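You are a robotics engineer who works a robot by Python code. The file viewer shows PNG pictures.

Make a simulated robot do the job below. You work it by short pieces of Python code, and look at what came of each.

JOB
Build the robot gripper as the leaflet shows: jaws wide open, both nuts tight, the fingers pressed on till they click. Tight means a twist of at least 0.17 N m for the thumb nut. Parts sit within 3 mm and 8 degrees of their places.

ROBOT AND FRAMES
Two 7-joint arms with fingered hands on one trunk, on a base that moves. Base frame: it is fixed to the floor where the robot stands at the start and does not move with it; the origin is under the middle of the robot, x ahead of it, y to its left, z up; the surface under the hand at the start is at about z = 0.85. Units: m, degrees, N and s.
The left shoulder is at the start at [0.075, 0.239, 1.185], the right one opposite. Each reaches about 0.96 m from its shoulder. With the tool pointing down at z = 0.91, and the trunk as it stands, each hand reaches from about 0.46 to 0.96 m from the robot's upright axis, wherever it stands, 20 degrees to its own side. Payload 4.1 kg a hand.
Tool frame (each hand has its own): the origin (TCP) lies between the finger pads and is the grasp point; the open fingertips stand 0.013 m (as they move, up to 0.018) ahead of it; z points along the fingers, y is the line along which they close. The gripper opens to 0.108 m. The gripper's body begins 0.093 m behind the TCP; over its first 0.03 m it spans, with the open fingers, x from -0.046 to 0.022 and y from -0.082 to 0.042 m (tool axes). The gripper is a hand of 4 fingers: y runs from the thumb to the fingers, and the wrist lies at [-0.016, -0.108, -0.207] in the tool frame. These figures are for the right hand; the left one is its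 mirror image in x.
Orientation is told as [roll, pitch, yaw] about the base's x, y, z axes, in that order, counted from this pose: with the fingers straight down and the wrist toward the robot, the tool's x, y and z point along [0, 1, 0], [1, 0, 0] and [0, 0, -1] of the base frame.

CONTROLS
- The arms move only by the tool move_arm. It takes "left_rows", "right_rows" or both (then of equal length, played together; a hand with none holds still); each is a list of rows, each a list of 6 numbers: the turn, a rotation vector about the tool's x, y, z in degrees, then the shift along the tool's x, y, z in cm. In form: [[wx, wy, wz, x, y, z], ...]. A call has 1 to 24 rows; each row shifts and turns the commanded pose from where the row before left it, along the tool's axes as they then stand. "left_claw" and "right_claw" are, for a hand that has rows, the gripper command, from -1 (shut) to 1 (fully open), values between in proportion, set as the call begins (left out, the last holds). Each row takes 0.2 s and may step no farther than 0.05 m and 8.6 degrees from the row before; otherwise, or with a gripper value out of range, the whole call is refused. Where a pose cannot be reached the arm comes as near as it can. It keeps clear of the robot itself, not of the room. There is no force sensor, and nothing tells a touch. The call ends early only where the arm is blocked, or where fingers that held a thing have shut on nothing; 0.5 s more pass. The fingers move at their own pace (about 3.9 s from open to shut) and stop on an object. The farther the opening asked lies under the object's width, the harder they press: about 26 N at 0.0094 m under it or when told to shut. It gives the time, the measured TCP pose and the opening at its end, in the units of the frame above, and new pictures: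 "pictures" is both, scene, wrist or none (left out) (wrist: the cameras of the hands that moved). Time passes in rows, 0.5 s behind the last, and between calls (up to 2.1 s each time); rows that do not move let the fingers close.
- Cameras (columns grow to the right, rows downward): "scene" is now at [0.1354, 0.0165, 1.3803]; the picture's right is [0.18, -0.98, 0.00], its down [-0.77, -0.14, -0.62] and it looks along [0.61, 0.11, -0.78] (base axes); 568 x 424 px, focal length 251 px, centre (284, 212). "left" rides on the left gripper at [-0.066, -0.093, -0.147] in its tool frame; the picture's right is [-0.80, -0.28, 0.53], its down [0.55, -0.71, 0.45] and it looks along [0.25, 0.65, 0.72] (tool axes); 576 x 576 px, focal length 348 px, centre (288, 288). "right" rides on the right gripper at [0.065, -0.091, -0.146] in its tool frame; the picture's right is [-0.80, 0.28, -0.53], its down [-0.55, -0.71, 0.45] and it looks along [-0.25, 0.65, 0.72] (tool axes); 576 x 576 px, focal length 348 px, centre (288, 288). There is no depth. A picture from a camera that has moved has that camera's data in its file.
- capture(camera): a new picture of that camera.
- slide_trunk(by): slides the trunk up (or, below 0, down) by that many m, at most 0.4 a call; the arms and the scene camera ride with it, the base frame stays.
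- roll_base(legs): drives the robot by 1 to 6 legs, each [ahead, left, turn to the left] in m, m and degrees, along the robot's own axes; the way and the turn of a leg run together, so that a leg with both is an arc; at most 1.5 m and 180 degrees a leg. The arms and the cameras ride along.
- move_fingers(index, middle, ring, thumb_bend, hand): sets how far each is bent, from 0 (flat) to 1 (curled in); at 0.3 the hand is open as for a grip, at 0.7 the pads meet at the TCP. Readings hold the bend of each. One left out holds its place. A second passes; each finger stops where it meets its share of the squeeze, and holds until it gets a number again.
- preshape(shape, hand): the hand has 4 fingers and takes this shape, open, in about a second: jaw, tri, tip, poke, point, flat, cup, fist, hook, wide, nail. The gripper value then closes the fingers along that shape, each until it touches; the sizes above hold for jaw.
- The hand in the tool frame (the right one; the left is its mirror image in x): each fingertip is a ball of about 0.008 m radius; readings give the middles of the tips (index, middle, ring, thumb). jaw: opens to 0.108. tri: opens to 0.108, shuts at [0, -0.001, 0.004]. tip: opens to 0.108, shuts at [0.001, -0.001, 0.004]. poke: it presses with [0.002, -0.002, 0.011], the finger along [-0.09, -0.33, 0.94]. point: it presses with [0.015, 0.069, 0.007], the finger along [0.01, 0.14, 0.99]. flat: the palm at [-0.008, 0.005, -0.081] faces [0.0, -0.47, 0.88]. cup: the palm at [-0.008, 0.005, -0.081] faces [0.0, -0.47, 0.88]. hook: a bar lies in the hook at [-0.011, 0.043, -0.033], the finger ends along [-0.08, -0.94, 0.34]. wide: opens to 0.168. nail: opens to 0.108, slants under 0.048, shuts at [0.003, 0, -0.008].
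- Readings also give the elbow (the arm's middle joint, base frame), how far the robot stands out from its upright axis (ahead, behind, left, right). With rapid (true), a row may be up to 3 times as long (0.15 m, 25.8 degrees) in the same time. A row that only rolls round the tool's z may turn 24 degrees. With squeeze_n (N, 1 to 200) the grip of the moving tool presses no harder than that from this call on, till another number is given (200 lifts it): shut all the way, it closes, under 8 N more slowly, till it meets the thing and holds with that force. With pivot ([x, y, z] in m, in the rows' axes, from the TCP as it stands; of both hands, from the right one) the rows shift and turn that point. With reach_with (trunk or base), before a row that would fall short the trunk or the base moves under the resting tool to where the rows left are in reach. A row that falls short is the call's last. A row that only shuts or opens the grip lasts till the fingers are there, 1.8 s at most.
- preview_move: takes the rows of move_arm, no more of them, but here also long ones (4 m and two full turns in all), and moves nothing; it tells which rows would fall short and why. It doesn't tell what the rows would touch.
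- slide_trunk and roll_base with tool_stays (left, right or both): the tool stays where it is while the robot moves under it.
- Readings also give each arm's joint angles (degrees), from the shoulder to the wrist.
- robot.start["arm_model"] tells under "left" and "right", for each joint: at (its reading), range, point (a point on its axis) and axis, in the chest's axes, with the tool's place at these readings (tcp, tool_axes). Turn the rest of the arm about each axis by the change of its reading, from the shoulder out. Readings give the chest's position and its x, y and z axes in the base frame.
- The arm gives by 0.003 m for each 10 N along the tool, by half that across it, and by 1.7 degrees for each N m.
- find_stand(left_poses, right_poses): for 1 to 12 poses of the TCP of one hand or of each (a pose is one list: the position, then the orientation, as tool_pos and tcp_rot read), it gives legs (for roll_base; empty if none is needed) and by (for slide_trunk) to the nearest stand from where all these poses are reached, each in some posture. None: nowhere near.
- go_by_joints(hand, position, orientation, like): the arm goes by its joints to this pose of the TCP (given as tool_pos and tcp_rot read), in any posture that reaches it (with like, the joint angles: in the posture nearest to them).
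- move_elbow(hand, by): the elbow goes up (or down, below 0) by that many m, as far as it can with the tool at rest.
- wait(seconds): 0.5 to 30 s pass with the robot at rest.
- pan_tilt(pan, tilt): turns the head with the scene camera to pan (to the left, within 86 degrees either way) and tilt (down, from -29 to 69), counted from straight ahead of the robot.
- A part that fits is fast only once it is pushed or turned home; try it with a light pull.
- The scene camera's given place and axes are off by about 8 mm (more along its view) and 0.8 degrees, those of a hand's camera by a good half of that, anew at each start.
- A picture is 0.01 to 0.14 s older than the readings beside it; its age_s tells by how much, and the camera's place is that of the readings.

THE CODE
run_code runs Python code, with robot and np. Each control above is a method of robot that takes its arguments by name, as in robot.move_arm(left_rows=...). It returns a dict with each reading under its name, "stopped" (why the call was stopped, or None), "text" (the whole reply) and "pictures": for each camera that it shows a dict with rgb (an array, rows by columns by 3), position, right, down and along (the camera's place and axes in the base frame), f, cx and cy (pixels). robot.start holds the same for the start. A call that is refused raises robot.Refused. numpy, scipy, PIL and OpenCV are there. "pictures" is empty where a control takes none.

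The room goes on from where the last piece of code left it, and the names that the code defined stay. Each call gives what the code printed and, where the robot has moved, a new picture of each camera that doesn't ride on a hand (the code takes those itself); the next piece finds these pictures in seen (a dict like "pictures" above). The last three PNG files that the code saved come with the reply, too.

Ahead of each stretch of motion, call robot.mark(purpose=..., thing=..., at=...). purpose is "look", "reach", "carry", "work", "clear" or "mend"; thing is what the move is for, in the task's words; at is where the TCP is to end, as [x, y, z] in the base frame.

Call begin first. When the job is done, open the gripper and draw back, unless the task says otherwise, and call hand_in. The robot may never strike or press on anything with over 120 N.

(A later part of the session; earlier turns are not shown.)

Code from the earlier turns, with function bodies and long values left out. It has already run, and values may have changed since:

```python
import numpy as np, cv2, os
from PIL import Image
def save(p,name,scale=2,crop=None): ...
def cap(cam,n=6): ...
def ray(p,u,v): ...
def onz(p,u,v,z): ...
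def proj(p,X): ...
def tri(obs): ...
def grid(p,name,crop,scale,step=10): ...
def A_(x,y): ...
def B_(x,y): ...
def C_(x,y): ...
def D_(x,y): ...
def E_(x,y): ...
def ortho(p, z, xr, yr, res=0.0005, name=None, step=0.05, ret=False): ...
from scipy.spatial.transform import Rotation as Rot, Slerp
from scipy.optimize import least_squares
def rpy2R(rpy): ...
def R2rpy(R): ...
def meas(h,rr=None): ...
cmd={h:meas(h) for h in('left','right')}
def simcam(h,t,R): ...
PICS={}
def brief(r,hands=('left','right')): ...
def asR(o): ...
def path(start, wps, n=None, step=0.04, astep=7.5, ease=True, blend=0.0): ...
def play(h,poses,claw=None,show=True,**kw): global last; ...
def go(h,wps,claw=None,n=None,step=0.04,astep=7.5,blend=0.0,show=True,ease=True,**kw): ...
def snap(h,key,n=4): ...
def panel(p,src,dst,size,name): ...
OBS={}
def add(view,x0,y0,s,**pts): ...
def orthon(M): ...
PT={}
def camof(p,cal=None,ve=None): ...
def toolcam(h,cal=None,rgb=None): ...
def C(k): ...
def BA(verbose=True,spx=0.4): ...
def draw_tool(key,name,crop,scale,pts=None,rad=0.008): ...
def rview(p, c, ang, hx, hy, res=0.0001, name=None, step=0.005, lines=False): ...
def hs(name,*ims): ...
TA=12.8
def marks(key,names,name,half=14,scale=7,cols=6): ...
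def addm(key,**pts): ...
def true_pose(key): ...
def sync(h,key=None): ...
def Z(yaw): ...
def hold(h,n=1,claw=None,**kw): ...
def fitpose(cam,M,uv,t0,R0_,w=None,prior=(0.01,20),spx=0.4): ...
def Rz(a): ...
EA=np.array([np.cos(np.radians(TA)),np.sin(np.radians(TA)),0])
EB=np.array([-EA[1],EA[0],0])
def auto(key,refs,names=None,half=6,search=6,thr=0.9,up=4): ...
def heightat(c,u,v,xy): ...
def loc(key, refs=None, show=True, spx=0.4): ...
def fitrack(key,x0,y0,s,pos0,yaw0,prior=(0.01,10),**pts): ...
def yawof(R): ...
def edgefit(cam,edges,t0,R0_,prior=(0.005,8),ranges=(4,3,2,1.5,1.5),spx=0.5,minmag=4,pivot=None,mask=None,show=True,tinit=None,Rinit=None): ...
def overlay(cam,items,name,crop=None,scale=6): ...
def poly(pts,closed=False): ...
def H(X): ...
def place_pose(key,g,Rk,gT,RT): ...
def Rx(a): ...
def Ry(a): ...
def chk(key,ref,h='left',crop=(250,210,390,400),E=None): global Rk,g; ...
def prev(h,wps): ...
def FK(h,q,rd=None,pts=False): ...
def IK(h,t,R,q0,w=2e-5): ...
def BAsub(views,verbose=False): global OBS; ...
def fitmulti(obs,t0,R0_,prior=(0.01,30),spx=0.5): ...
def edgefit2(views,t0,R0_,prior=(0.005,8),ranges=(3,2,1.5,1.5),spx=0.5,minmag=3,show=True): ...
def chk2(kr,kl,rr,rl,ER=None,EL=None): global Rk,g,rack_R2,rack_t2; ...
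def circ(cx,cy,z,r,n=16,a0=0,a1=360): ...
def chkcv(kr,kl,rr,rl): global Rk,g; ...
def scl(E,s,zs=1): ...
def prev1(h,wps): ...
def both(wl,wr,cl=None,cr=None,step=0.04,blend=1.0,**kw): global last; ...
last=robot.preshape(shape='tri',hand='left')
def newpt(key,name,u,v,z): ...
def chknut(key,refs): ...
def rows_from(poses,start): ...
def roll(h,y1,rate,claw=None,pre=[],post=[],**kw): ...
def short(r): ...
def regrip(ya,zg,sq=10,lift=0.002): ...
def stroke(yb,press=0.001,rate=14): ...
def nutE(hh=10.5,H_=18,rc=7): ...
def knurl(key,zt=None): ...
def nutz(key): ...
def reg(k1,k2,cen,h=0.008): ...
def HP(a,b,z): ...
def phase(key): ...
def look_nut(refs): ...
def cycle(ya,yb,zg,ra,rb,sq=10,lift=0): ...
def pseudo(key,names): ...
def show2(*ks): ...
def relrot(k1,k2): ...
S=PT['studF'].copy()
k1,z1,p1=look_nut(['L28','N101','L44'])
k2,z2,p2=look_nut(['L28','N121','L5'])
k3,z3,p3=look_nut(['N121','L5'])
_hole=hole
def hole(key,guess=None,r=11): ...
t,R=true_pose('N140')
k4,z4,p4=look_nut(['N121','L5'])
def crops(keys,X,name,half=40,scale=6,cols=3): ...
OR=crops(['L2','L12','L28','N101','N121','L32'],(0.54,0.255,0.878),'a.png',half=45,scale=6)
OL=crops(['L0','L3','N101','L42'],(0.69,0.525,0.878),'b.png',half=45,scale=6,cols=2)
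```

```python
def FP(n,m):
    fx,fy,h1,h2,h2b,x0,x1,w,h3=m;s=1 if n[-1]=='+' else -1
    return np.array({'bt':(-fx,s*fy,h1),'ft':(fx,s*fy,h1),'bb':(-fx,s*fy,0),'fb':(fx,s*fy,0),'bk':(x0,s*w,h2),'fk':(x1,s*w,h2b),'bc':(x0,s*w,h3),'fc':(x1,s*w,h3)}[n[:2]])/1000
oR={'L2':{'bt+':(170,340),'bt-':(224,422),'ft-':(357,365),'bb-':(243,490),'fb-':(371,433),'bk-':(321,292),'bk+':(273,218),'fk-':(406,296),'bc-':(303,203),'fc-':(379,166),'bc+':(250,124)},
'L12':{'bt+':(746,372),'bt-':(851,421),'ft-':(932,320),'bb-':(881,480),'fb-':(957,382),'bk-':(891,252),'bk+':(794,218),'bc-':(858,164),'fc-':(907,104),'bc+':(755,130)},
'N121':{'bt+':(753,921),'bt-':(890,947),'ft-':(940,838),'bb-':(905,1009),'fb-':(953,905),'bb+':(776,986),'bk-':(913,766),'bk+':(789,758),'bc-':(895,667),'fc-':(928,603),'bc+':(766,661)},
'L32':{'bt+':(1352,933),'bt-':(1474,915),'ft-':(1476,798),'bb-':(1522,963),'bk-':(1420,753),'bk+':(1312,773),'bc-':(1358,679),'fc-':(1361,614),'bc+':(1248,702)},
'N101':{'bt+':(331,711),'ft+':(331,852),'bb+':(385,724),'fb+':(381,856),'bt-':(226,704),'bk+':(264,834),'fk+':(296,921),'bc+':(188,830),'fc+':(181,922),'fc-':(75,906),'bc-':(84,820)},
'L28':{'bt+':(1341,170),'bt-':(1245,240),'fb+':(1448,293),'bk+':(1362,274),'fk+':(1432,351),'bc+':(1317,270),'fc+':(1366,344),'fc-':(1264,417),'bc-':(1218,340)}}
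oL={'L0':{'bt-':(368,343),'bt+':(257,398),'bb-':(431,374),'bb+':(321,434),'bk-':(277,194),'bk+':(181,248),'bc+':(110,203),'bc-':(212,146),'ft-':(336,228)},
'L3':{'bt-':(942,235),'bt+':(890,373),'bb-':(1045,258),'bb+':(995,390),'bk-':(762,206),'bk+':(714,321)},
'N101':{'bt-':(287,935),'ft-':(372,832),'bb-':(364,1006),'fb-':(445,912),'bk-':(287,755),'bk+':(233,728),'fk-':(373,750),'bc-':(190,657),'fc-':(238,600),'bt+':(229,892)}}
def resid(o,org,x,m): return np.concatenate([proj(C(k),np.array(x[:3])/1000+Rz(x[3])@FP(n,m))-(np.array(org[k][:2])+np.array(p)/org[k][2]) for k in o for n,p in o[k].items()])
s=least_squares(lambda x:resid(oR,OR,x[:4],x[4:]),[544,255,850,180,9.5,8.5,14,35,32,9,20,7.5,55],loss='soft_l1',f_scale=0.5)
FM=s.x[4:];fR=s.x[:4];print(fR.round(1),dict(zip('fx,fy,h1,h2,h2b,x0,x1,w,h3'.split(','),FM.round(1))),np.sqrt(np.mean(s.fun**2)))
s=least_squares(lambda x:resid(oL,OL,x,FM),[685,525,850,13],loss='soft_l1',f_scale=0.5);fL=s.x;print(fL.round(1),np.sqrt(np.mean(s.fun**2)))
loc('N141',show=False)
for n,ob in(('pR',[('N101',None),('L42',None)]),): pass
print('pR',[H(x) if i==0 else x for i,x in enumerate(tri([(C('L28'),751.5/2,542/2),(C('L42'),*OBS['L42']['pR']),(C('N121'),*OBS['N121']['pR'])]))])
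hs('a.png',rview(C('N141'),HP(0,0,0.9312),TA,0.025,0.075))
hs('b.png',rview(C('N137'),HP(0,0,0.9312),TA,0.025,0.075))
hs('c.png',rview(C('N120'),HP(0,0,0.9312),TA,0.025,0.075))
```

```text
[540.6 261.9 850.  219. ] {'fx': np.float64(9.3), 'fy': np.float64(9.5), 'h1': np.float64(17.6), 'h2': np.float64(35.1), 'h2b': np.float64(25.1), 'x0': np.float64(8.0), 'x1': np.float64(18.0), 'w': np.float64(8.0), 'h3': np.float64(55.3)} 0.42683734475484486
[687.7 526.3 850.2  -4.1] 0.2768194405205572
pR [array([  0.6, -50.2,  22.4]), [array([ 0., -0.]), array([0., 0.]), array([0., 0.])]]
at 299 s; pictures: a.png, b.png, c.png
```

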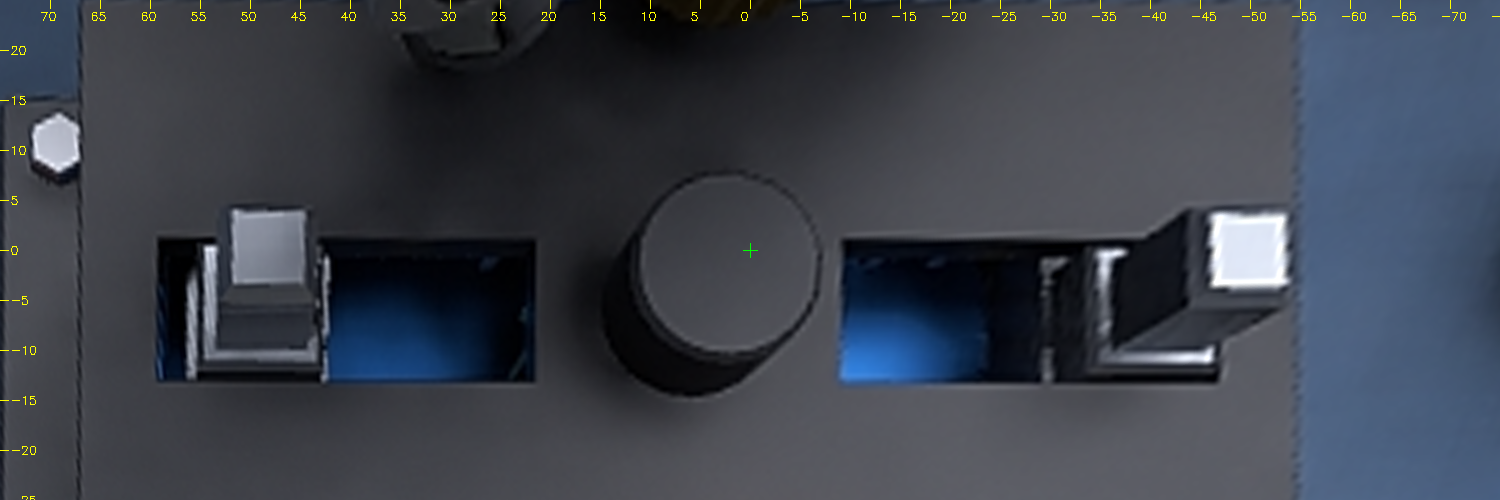

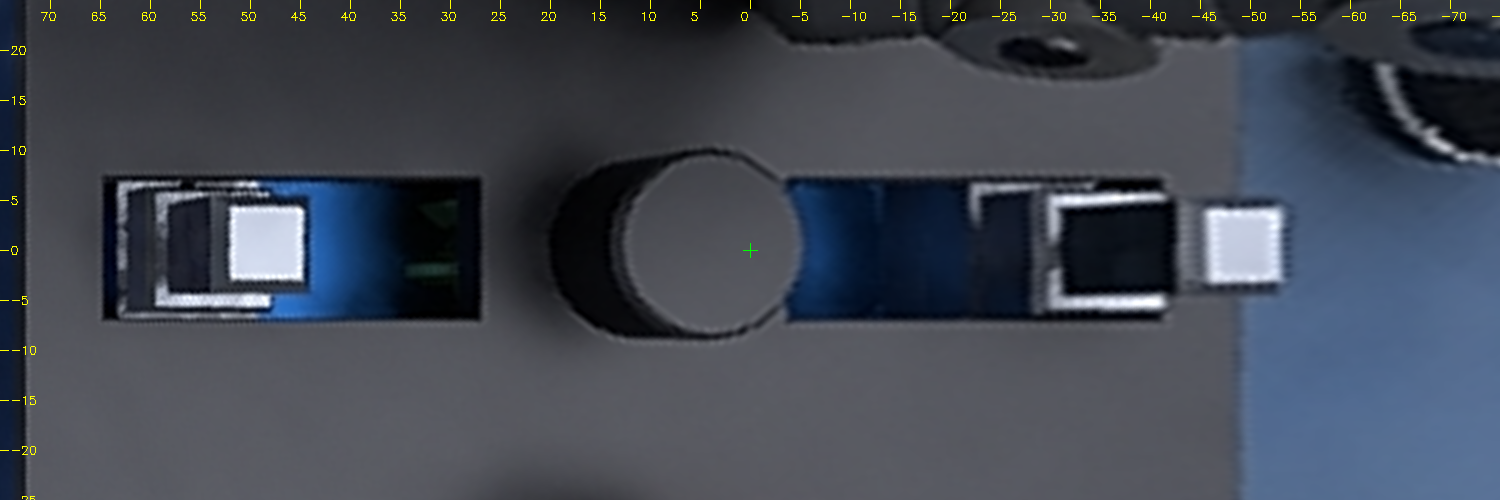

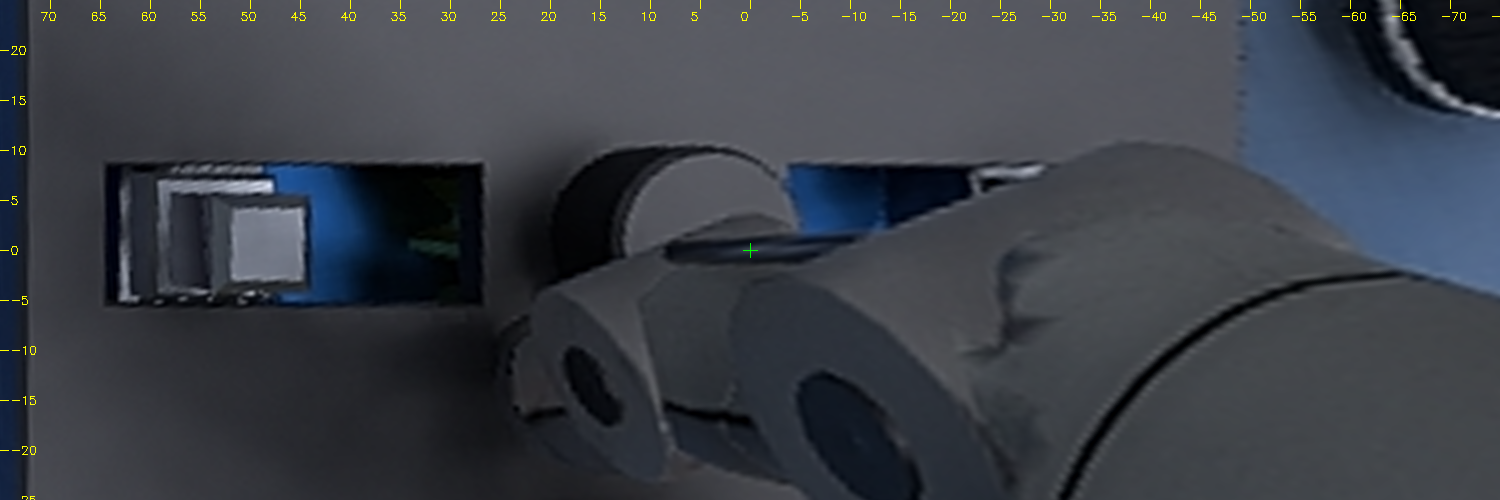

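```python
import inspect
s=cap('scene',8)
save(s,'a.png',2)
save(PICS['L10'],'b.png',2)
for k in ['L1','L2','L3','L4','L5','L6','L7','L8','L9','L10']:
    t,R=true_pose(k);print(k,t,R2rpy(R).round(0))
ims=[cv2.resize(PICS[k]['rgb'],(400,400)) for k in ['L1','L2','L3','L4','L5','L6']]
Image.fromarray(np.vstack([np.hstack(ims[:3]),np.hstack(ims[3:])])).save('c.png')
```

```text
L1 [0.6799 0.3291 1.2203] [  0. -16.  -8.]
L2 [0.5487 0.4497 1.0307] [  0.  -0. -40.]
L3 [0.4881 0.4872 0.9004] [  0.  -0. -61.]
L4 [0.4894 0.4888 0.8634] [ -0.   0. -62.]
L5 [0.6322 0.2962 0.9507] [ -0.   0. -57.]
L6 [0.6311 0.2976 0.9244] [ -0.  -0. -55.]
L7 [0.6309 0.297  0.9169] [ -0.  -0. -55.]
L8 [0.6305 0.2971 0.9106] [ -0.  -0. -55.]
L9 [0.6296 0.3159 0.9638] [ -0.  -0. -50.]
L10 [0.6554 0.453  0.9203] [-0. -0. 11.]
at 299 s; pictures: a.png, b.png, c.png
```

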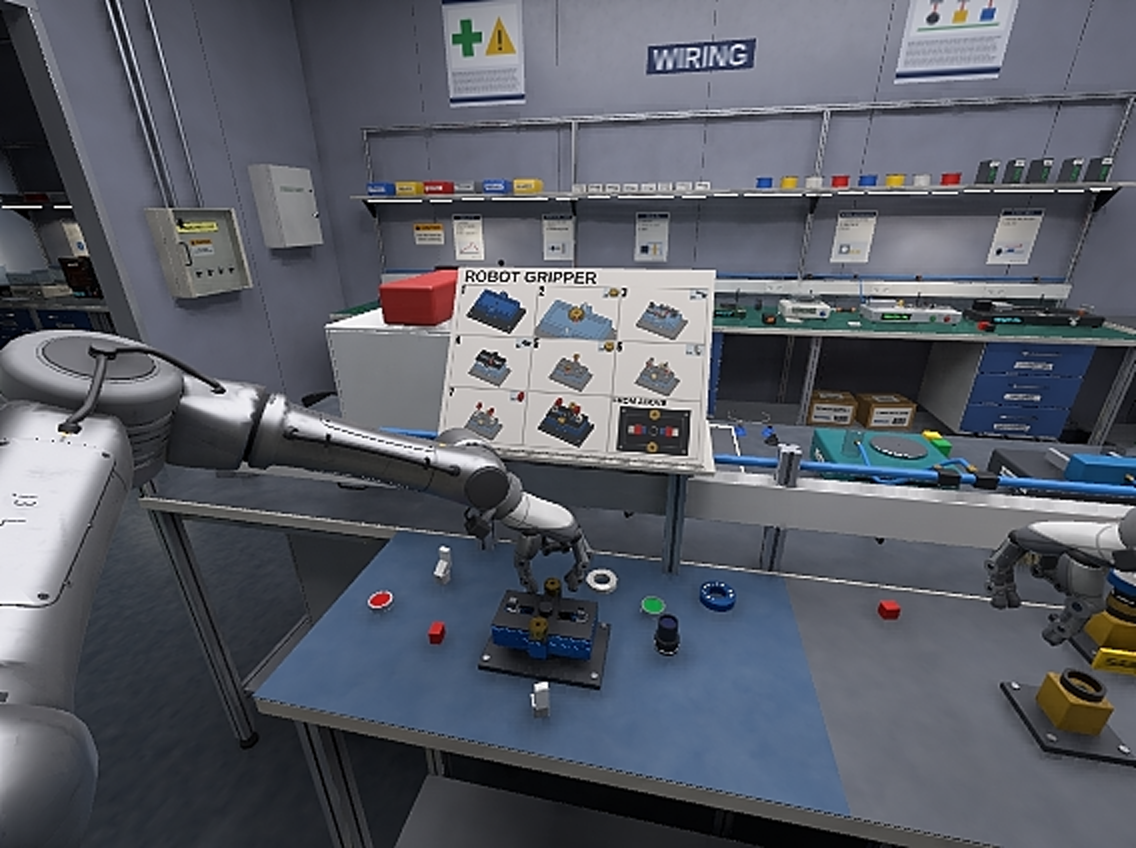

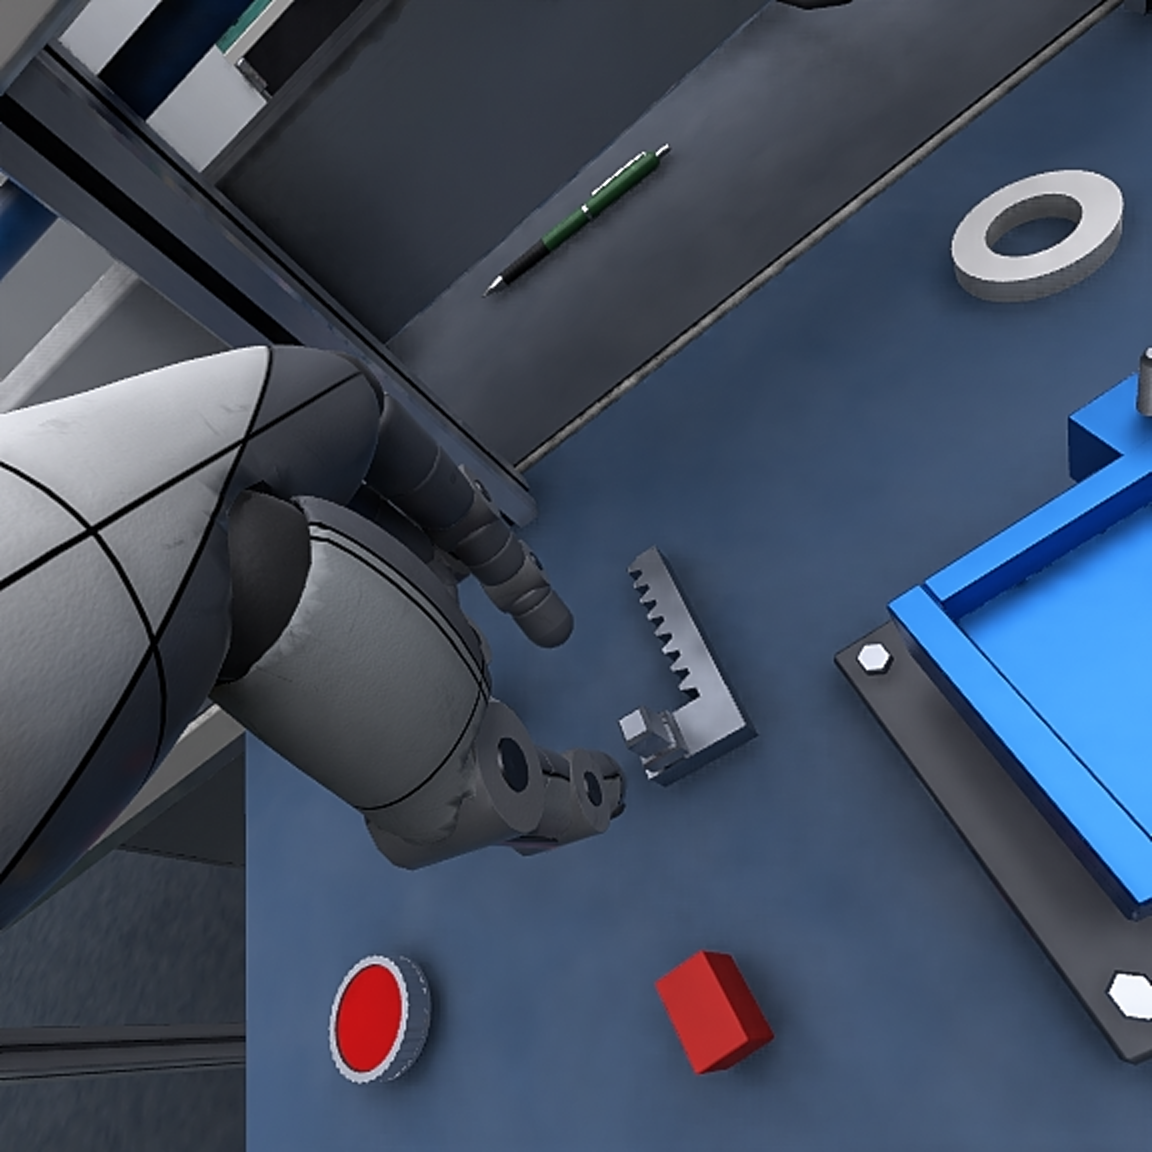

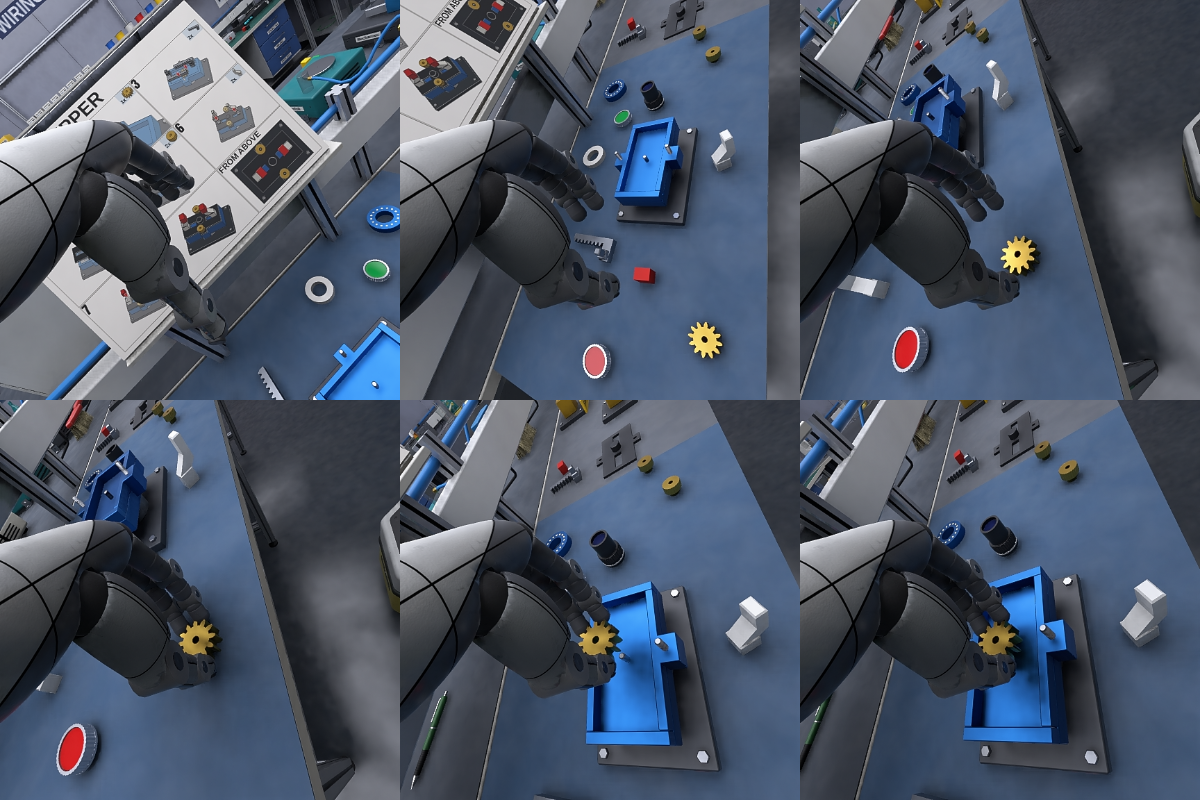

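```python
print(fL,fR)
t0=cmd['left'][0]
print('left: finger L, yaw 86')
prev('left',[(t0+[0,0,0.04],Z(-49)),((0.655,0.42,0.96),Z(20)),((0.675,0.52,0.93),Z(80)),((0.688,0.526,0.866),Z(86)),((0.66,0.50,0.90),Z(75)),(HP(0,50,0.955),Z(12.8)),(HP(0,50,0.925),Z(12.8))])
print('left: finger R, yaw -51')
prev('left',[(t0+[0,0,0.04],Z(-49)),((0.54,0.262,0.96),Z(-51)),((0.54,0.262,0.866),Z(-51)),((0.54,0.262,0.96),Z(-51)),(HP(0,50,0.955),Z(12.8)),(HP(0,50,0.925),Z(12.8))])
print('right: finger R yaw 129')
prev('right',[((0.66,0.0,0.98),Z(80)),((0.54,0.262,0.95),Z(129)),((0.54,0.262,0.866),Z(129)),((0.54,0.262,0.96),Z(129)),(HP(0,-50,0.955),Z(12.8)),(HP(0,-50,0.925),Z(12.8))])
ims=[cv2.resize(PICS[k]['rgb'],(576,576)) for k in ['L17','L21','L12','R5']]
Image.fromarray(np.vstack([np.hstack(ims[:2]),np.hstack(ims[2:])])).save('c.png')
```

```text
[687.6996 526.3487 850.1964  -4.1041] [540.5678 261.8837 849.9539 218.9954]
left: finger L, yaw 86
every row is in reach
left fingertips at the last pose, as now bent (base frame): [[0.648, 0.344, 0.922], [0.645, 0.362, 0.922], [0.606, 0.371, 0.986], [0.592, 0.343, 0.923]]
left: finger R, yaw -51
every row is in reach
left fingertips at the last pose, as now bent (base frame): [[0.648, 0.344, 0.922], [0.645, 0.362, 0.922], [0.606, 0.371, 0.986], [0.592, 0.343, 0.923]]
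right: finger R yaw 129
every row is in reach
right fingertips at the last pose, as now bent (base frame): [[0.665, 0.265, 0.921], [0.67, 0.248, 0.921], [0.64, 0.222, 0.985], [0.616, 0.242, 0.922]]
at 299 s; pictures: scene, c.png
```

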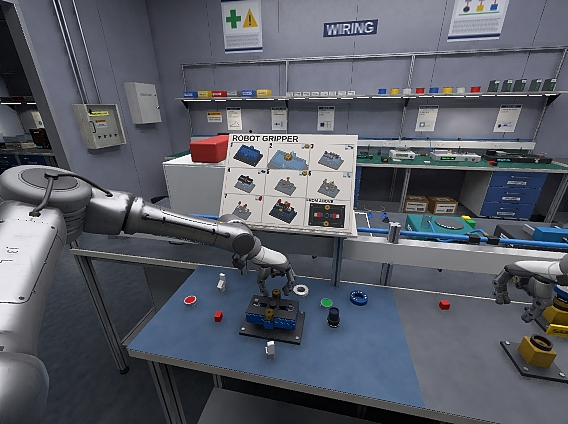

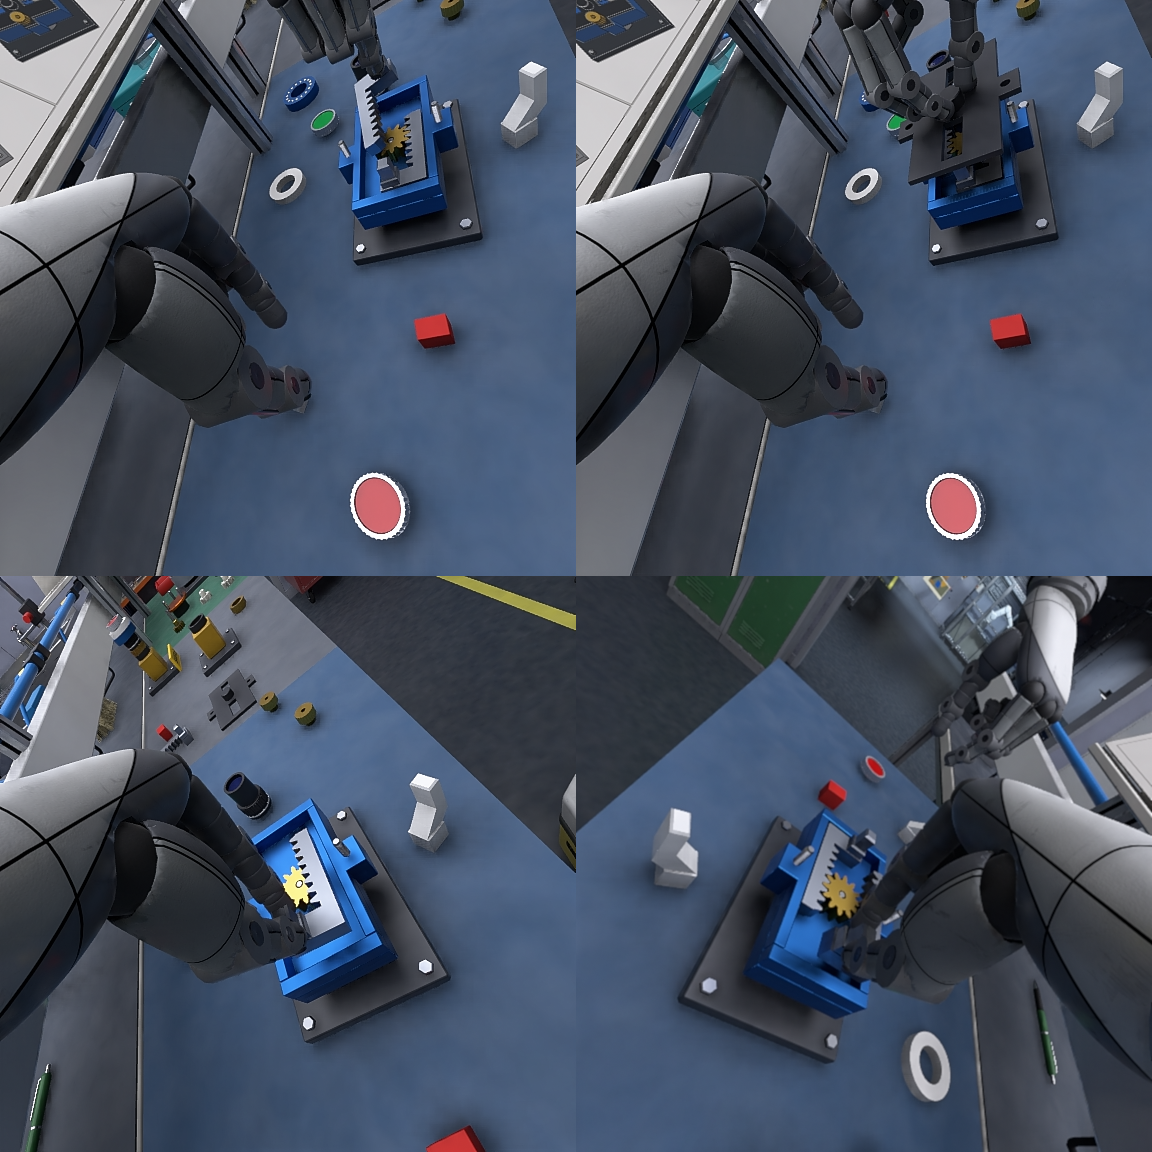

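```python
FE_all=[]
def fedges(m=FM,top=56.3):
    E={}
    for s in '+-':
        seq=['bb','bt','ft','fb']
        for a,b in zip(seq,seq[1:]+seq[:1]): E[a+b+s]=(FP(a+s,m),FP(b+s,m))
        sg=1 if s=='+' else -1
        b0=np.array([-m[0],sg*m[7],m[2]])/1000; f0=np.array([m[0],sg*m[7],m[2]])/1000
        E['bs'+s]=(b0,FP('bk'+s,m));E['bu'+s]=(FP('bk'+s,m),FP('bc'+s,m));E['top'+s]=(FP('bc'+s,m),FP('fc'+s,m));E['fu'+s]=(FP('fc'+s,m),FP('fk'+s,m));E['fs'+s]=(FP('fk'+s,m),f0)
    for a in ['bb','bt','ft','fb','bk','fk','bc','fc']: E[a]=(FP(a+'+',m),FP(a+'-',m))
    return E
FE=fedges();FEa=list(FE.values())
tL,RL=true_pose('L17')
print(PICS['L17']['read']['left_fingertips'],PICS['L17']['read']['left_shape'])
# part in left tool frame, lean along +x or -x
def inhand(sx,px=0.0,pz=0.012):
    R=np.array([[sx,0,0],[0,-sx,0],[0,0,-1.]]).T
    return np.array([0,-0.001,0.004])-R@np.array([px,0,pz]),R
g,Rk=inhand(1)
overlay(C('R5'),[(FEa,tL+RL@g,RL@Rk)],'a.png',(330,20,530,220),5)
tc=toolcam('left',rgb=PICS['L12']['rgb'])
a=overlay(tc,[(FEa,*inhand(1))],'b.png',(170,250,340,420),4)
b=overlay(tc,[(FEa,*inhand(-1))],'b.png',(170,250,340,420),4)
c=overlay(tc,[(FEa,*inhand(1,0.004,0.024))],'b.png',(170,250,340,420),4)
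d=overlay(tc,[(FEa,*inhand(-1,0.004,0.024))],'b.png',(170,250,340,420),4)
Image.fromarray(np.vstack([np.hstack([a,b]),np.hstack([c,d])])).save('b.png')
```

```text
[[0.0007, 0.0221, 0.0041], [0.0096, -0.0039, -0.0503], [0.0267, -0.0081, -0.06], [0.0008, -0.0227, 0.0026]] tip
at 299 s; pictures: a.png, b.png
```

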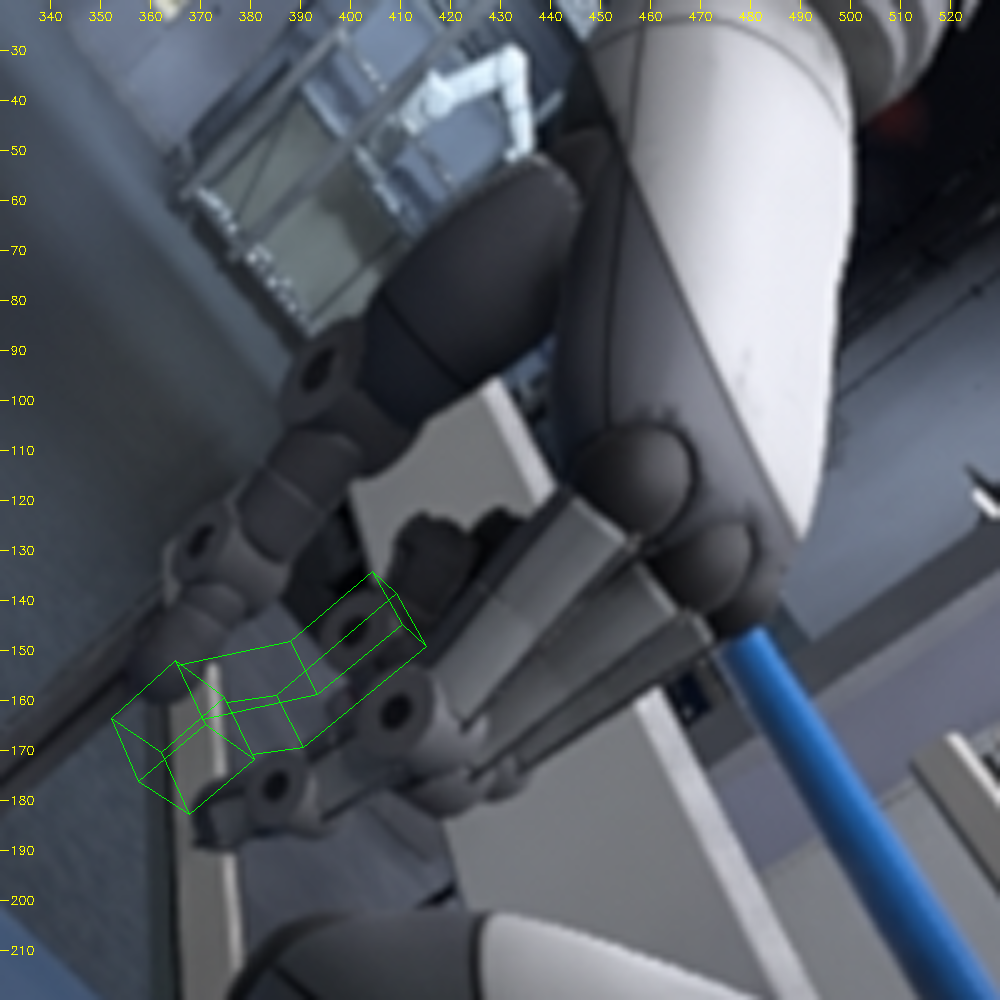

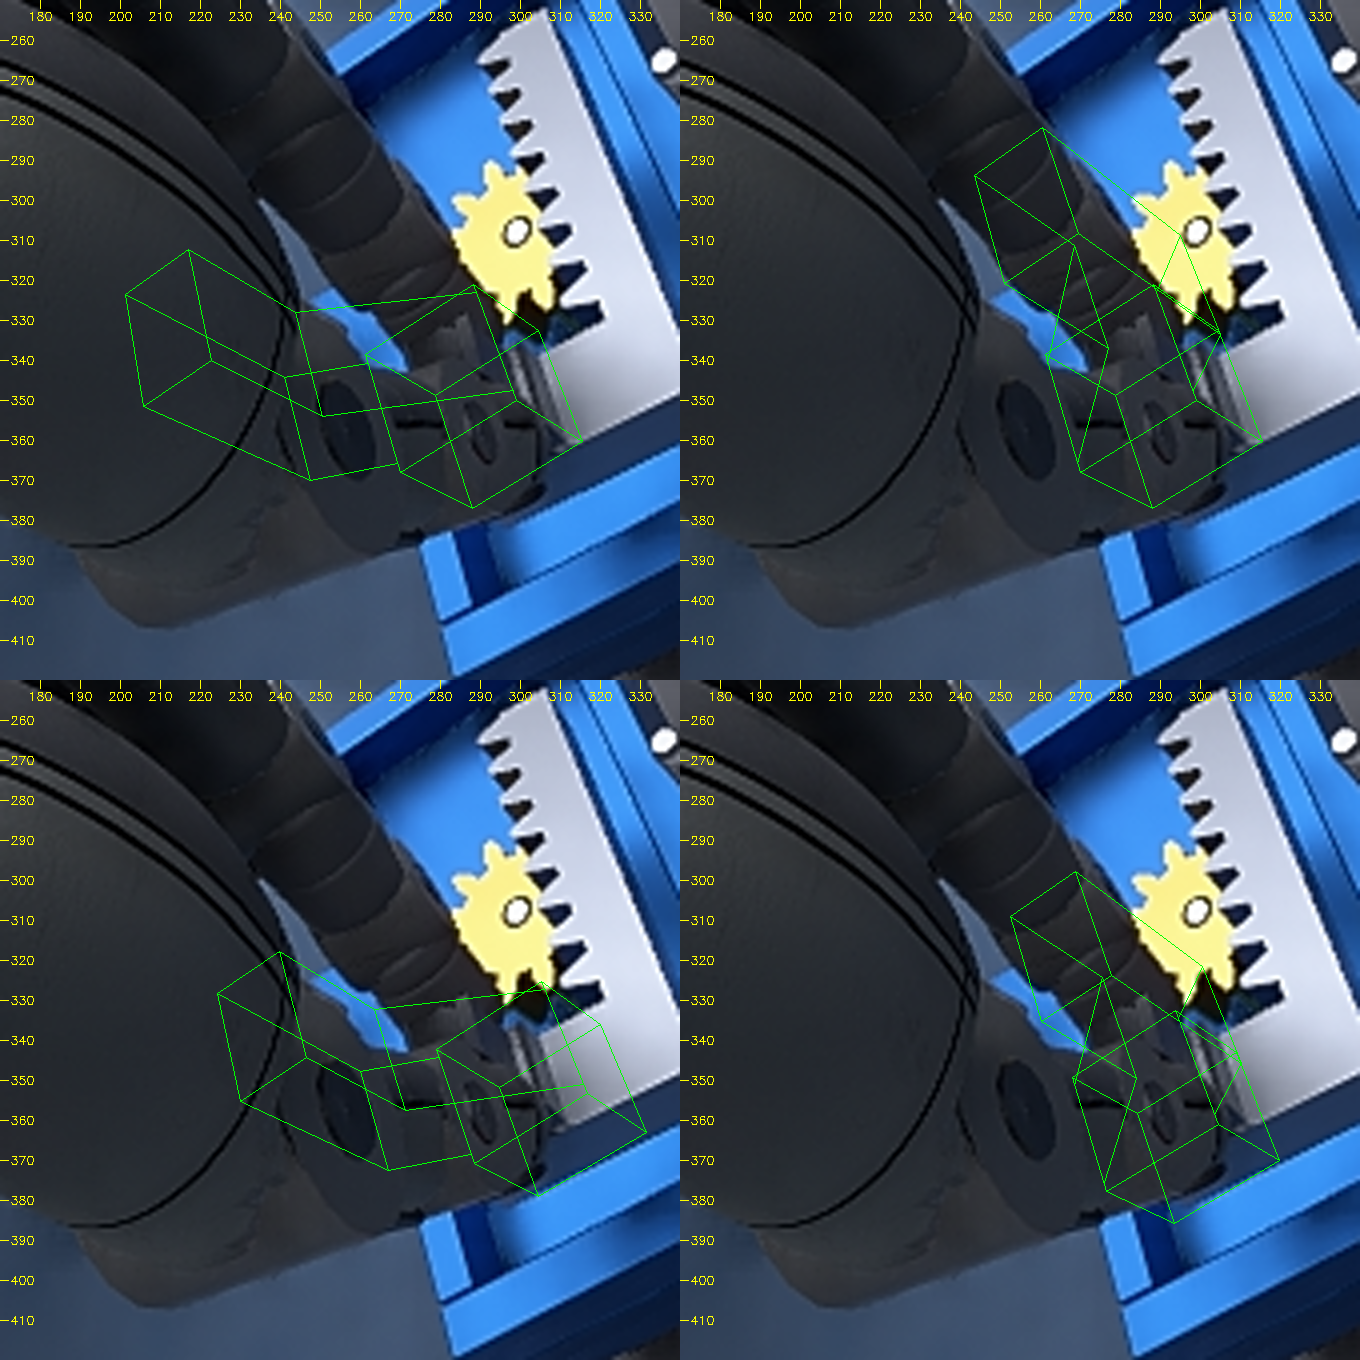

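```python
lip0=np.array([0.832,0.117,1.075]);I3=np.eye(3)
LE=[(lip0+EB*s,lip0+EB*(s+0.02)) for s in np.arange(0,0.46,0.04)]
sc=cap('scene',8)
tt,RR=cmd['left'];cp=toolcam('left')['position']
box=[(cp+np.array(a),cp+np.array(b)) for a,b in [((-.02,0,0),(.02,0,0)),((0,-.02,0),(0,.02,0)),((0,0,-.02),(0,0,.02))]]
overlay(sc,[(LE,np.zeros(3),I3),(box,tt,RR)],'a.png',(190,190,370,310),6)
ims=[]
for k in ['L1','L2','L17','L10']:
    c=C(k);E=[e for e in LE if min((e[0]-c['position'])@c['along'],(e[1]-c['position'])@c['along'])>0.03]
    ims.append(overlay(c,[(E,np.zeros(3),I3)],'b.png',(0,0,576,576),1))
Image.fromarray(np.vstack([np.hstack(ims[:2]),np.hstack(ims[2:])])).save('b.png')
gL=np.array(fL[:3])/1000;RfL=Rz(fL[3]);gR=np.array(fR[:3])/1000;RfR=Rz(fR[3])
vis=[]
for k in PICS:
    if 'hand' not in PICS[k]: continue
    c=C(k);X=gL+[0,0,0.02]
    d=(X-c['position'])@c['along']
    if d>0:
        u,v=proj(c,X)
        if 10<u<566 and 10<v<566 and not(u<260 and 170<v<400): vis.append((k,int(u),int(v),round(d,2)))
print(vis)
```

```text
[('L0', 325, 335, np.float64(0.57)), ('S0', 157, 154, np.float64(0.79)), ('L2', 238, 419, np.float64(0.37)), ('L3', 98, 412, np.float64(0.29)), ('L4', 53, 402, np.float64(0.27)), ('L16', 284, 394, np.float64(0.29)), ('R4', 374, 252, np.float64(0.45)), ('L17', 286, 394, np.float64(0.29)), ('R5', 339, 251, np.float64(0.46)), ('L18', 286, 393, np.float64(0.29)), ('R6', 344, 248, np.float64(0.45)), ('L19', 286, 393, np.float64(0.29)), ('R7', 346, 245, np.float64(0.45)), ('L20', 286, 393, np.float64(0.29)), ('R8', 338, 212, np.float64(0.48)), ('R11', 216, 165, np.float64(0.37)), ('L21', 286, 394, np.float64(0.29)), ('R12', 224, 155, np.float64(0.35)), ('L22', 286, 393, np.float64(0.29)), ('R13', 227, 148, np.float64(0.35)), ('L23', 286, 393, np.float64(0.29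)), ('R14', 232, 140, np.float64(0.34)), ('L24', 285, 394, np.float64(0.29)), ('L25', 286, 393, np.float64(0.29))]
at 299 s; pictures: a.png, b.png
```

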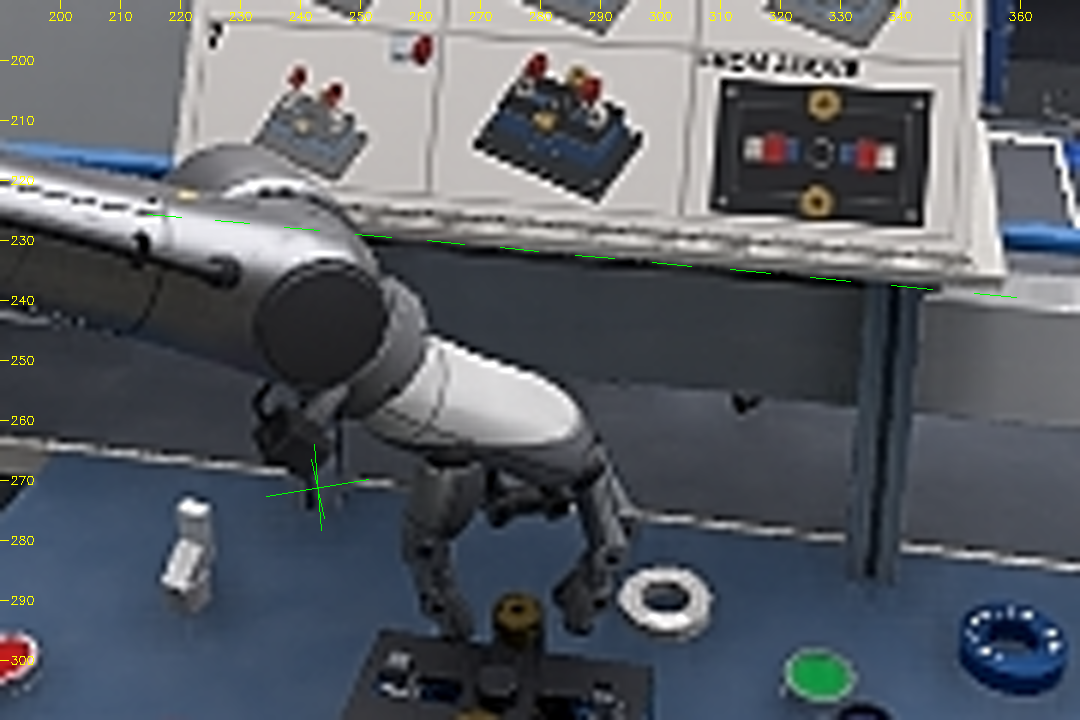

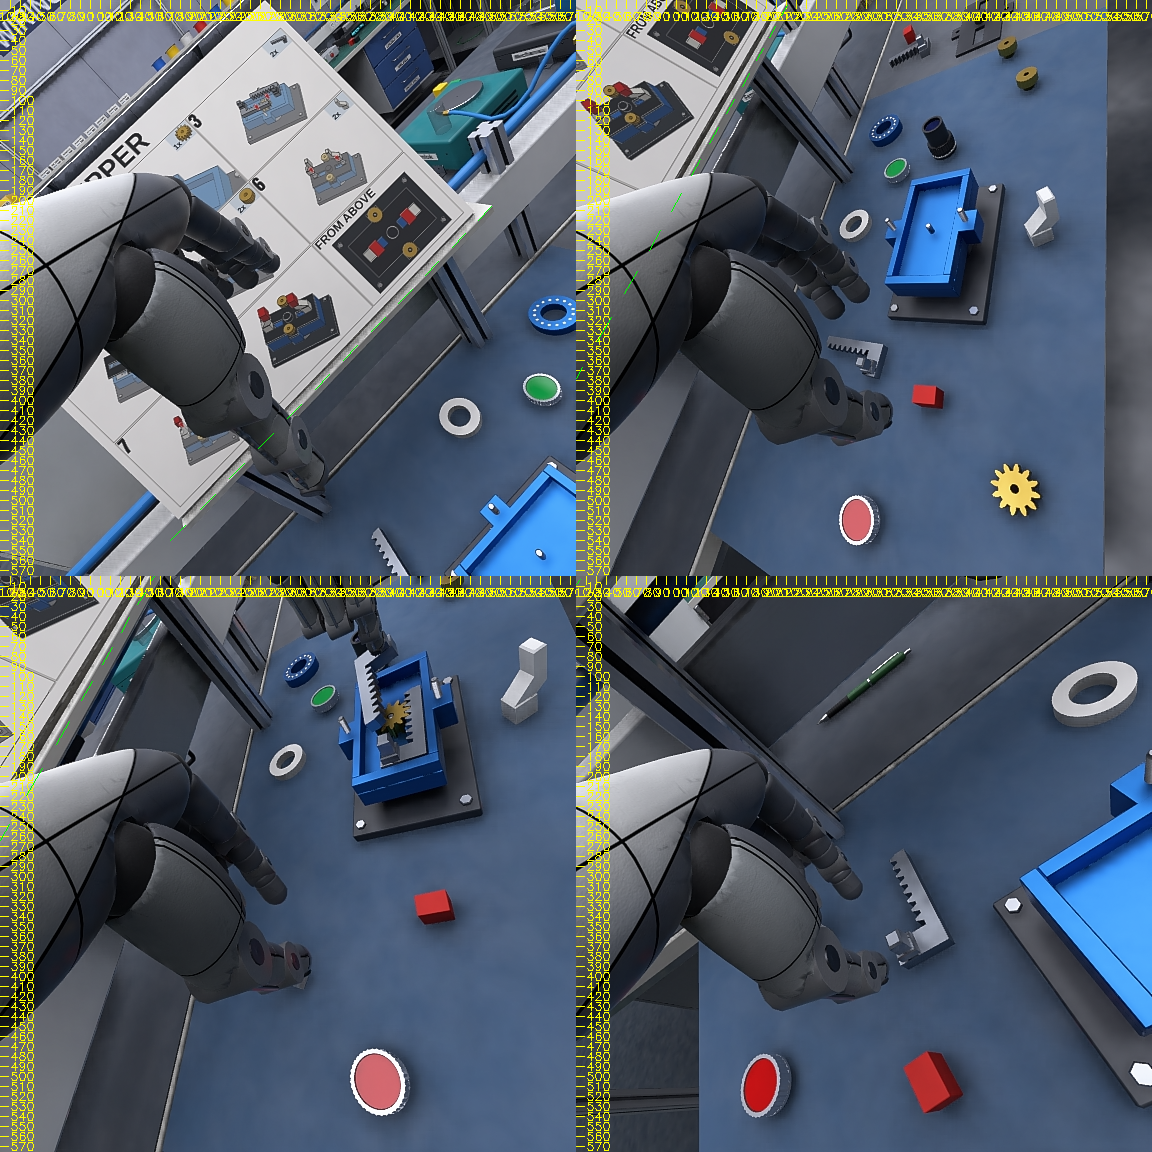

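```python
print(Ry(10).round(2))
GL=Rot.from_euler('y',-12,degrees=True).as_matrix()@np.diag([-1,1,-1.])
RG=RfL@GL;tG=gL+[0,0,0.0125]-RG@[0,-0.0003,0.004]
hov=tG-RG[:,2]*0.058
print(tG,hov,R2rpy(RG))
t0=cmd['left'][0]
wps=[(t0+[0,0,0.035],Z(-49)),((0.655,0.42,0.965),Slerp([0,1],Rot.from_matrix([Z(-49),RG]))(0.55).as_matrix()),(hov,RG)]
P=path(cmd['left'],wps,blend=0.6)
def lipclear(P,h='left'):
    s=1 if h=='left' else -1
    B=[((-0.077*s,-0.122,-0.179),0.022),((-0.066*s,-0.093,-0.147),0.018),((0.016*s,-0.108,-0.207),0.06),((0.0,0.025,-0.095),0.025),((0.03*s,0.025,-0.095),0.025),((0.015*s,-0.03,-0.14),0.04)]
    out=[]
    for t,R in P:
        m=9
        for p,r in B:
            X=t+R@np.array(p)-lip0;a=X@EA;z=X[2]
            m=min(m,(np.hypot(a,z+0.005) if z<0 else -a)-r)
        out.append(m)
    return np.round(out,3)
print(len(P),lipclear(P),lipclear([(tG,RG)]))
prev('left',wps+[(tG,RG)])
```

```text
[[ 0.98  0.    0.17]
 [ 0.    1.    0.  ]
 [-0.17  0.    0.98]]
[0.6869 0.5267 0.8666] [0.6749 0.5276 0.9233] [-12.      -0.      85.8959]
20 [0.056 0.052 0.051 0.051 0.052 0.053 0.055 0.058 0.062 0.064 0.065 0.064 0.062 0.061 0.061 0.061 0.062 0.063 0.048 0.039] [0.029]
every row is in reach
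left fingertips at the last pose, as now bent (base frame): [[0.699, 0.554, 0.867], [0.681, 0.556, 0.863], [0.647, 0.523, 0.922], [0.684, 0.5, 0.865]]
at 299 s; pictures: scene
```

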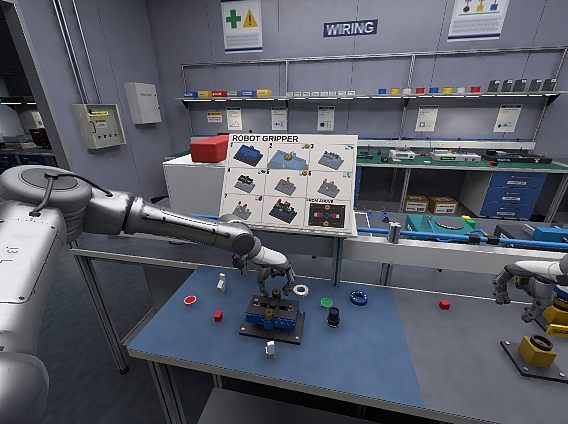

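```python
for t,R in P[:4]: print(t-t0,R2rpy(R).round(0))
assert all(np.linalg.norm((t-t0)[:2])<0.004 or t[2]>0.952 for t,R in P[:8])
robot.mark(purpose='reach',thing='left white finger',at=[float(x) for x in tG])
play('left',P)
print(last['left_joint angles'])
snap('left','L50',6);save(PICS['L50'],'a.png',2)
overlay(C('L50'),[(FEa,gL,RfL)],'b.png',None,8);
```

```text
[-0.      0.0002  0.0194] [  0.   0. -49.]
[-0.0009  0.007   0.0349] [ -0.  -0. -44.]
[-0.0025  0.0184  0.0347] [ -1.  -1. -37.]
[-0.004   0.0298  0.0346] [ -1.  -2. -30.]
t=303.2 stopped=None
 left pos [0.6753, 0.5279, 0.9254] rot [-12.2, -0.4, 85.9] gap 0.0396 q [80.9, 76.7, -102.3, 101.3, 57.4, -77.4, 142.4] err(mm) [0.4 0.3 2.1]
   tips [[-0.0092, 0.0275, 0.0038], [0.009, 0.0278, 0.0042], [0.027, -0.0064, -0.0598], [0.0018, -0.028, 0.0029]] elbow [0.3101, 0.547, 1.257]
 chest [0.0064, 0.0008, 1.1841]
[80.9, 76.7, -102.3, 101.3, 57.4, -77.4, 142.4]
at 303 s; pictures: scene, a.png, b.png
```

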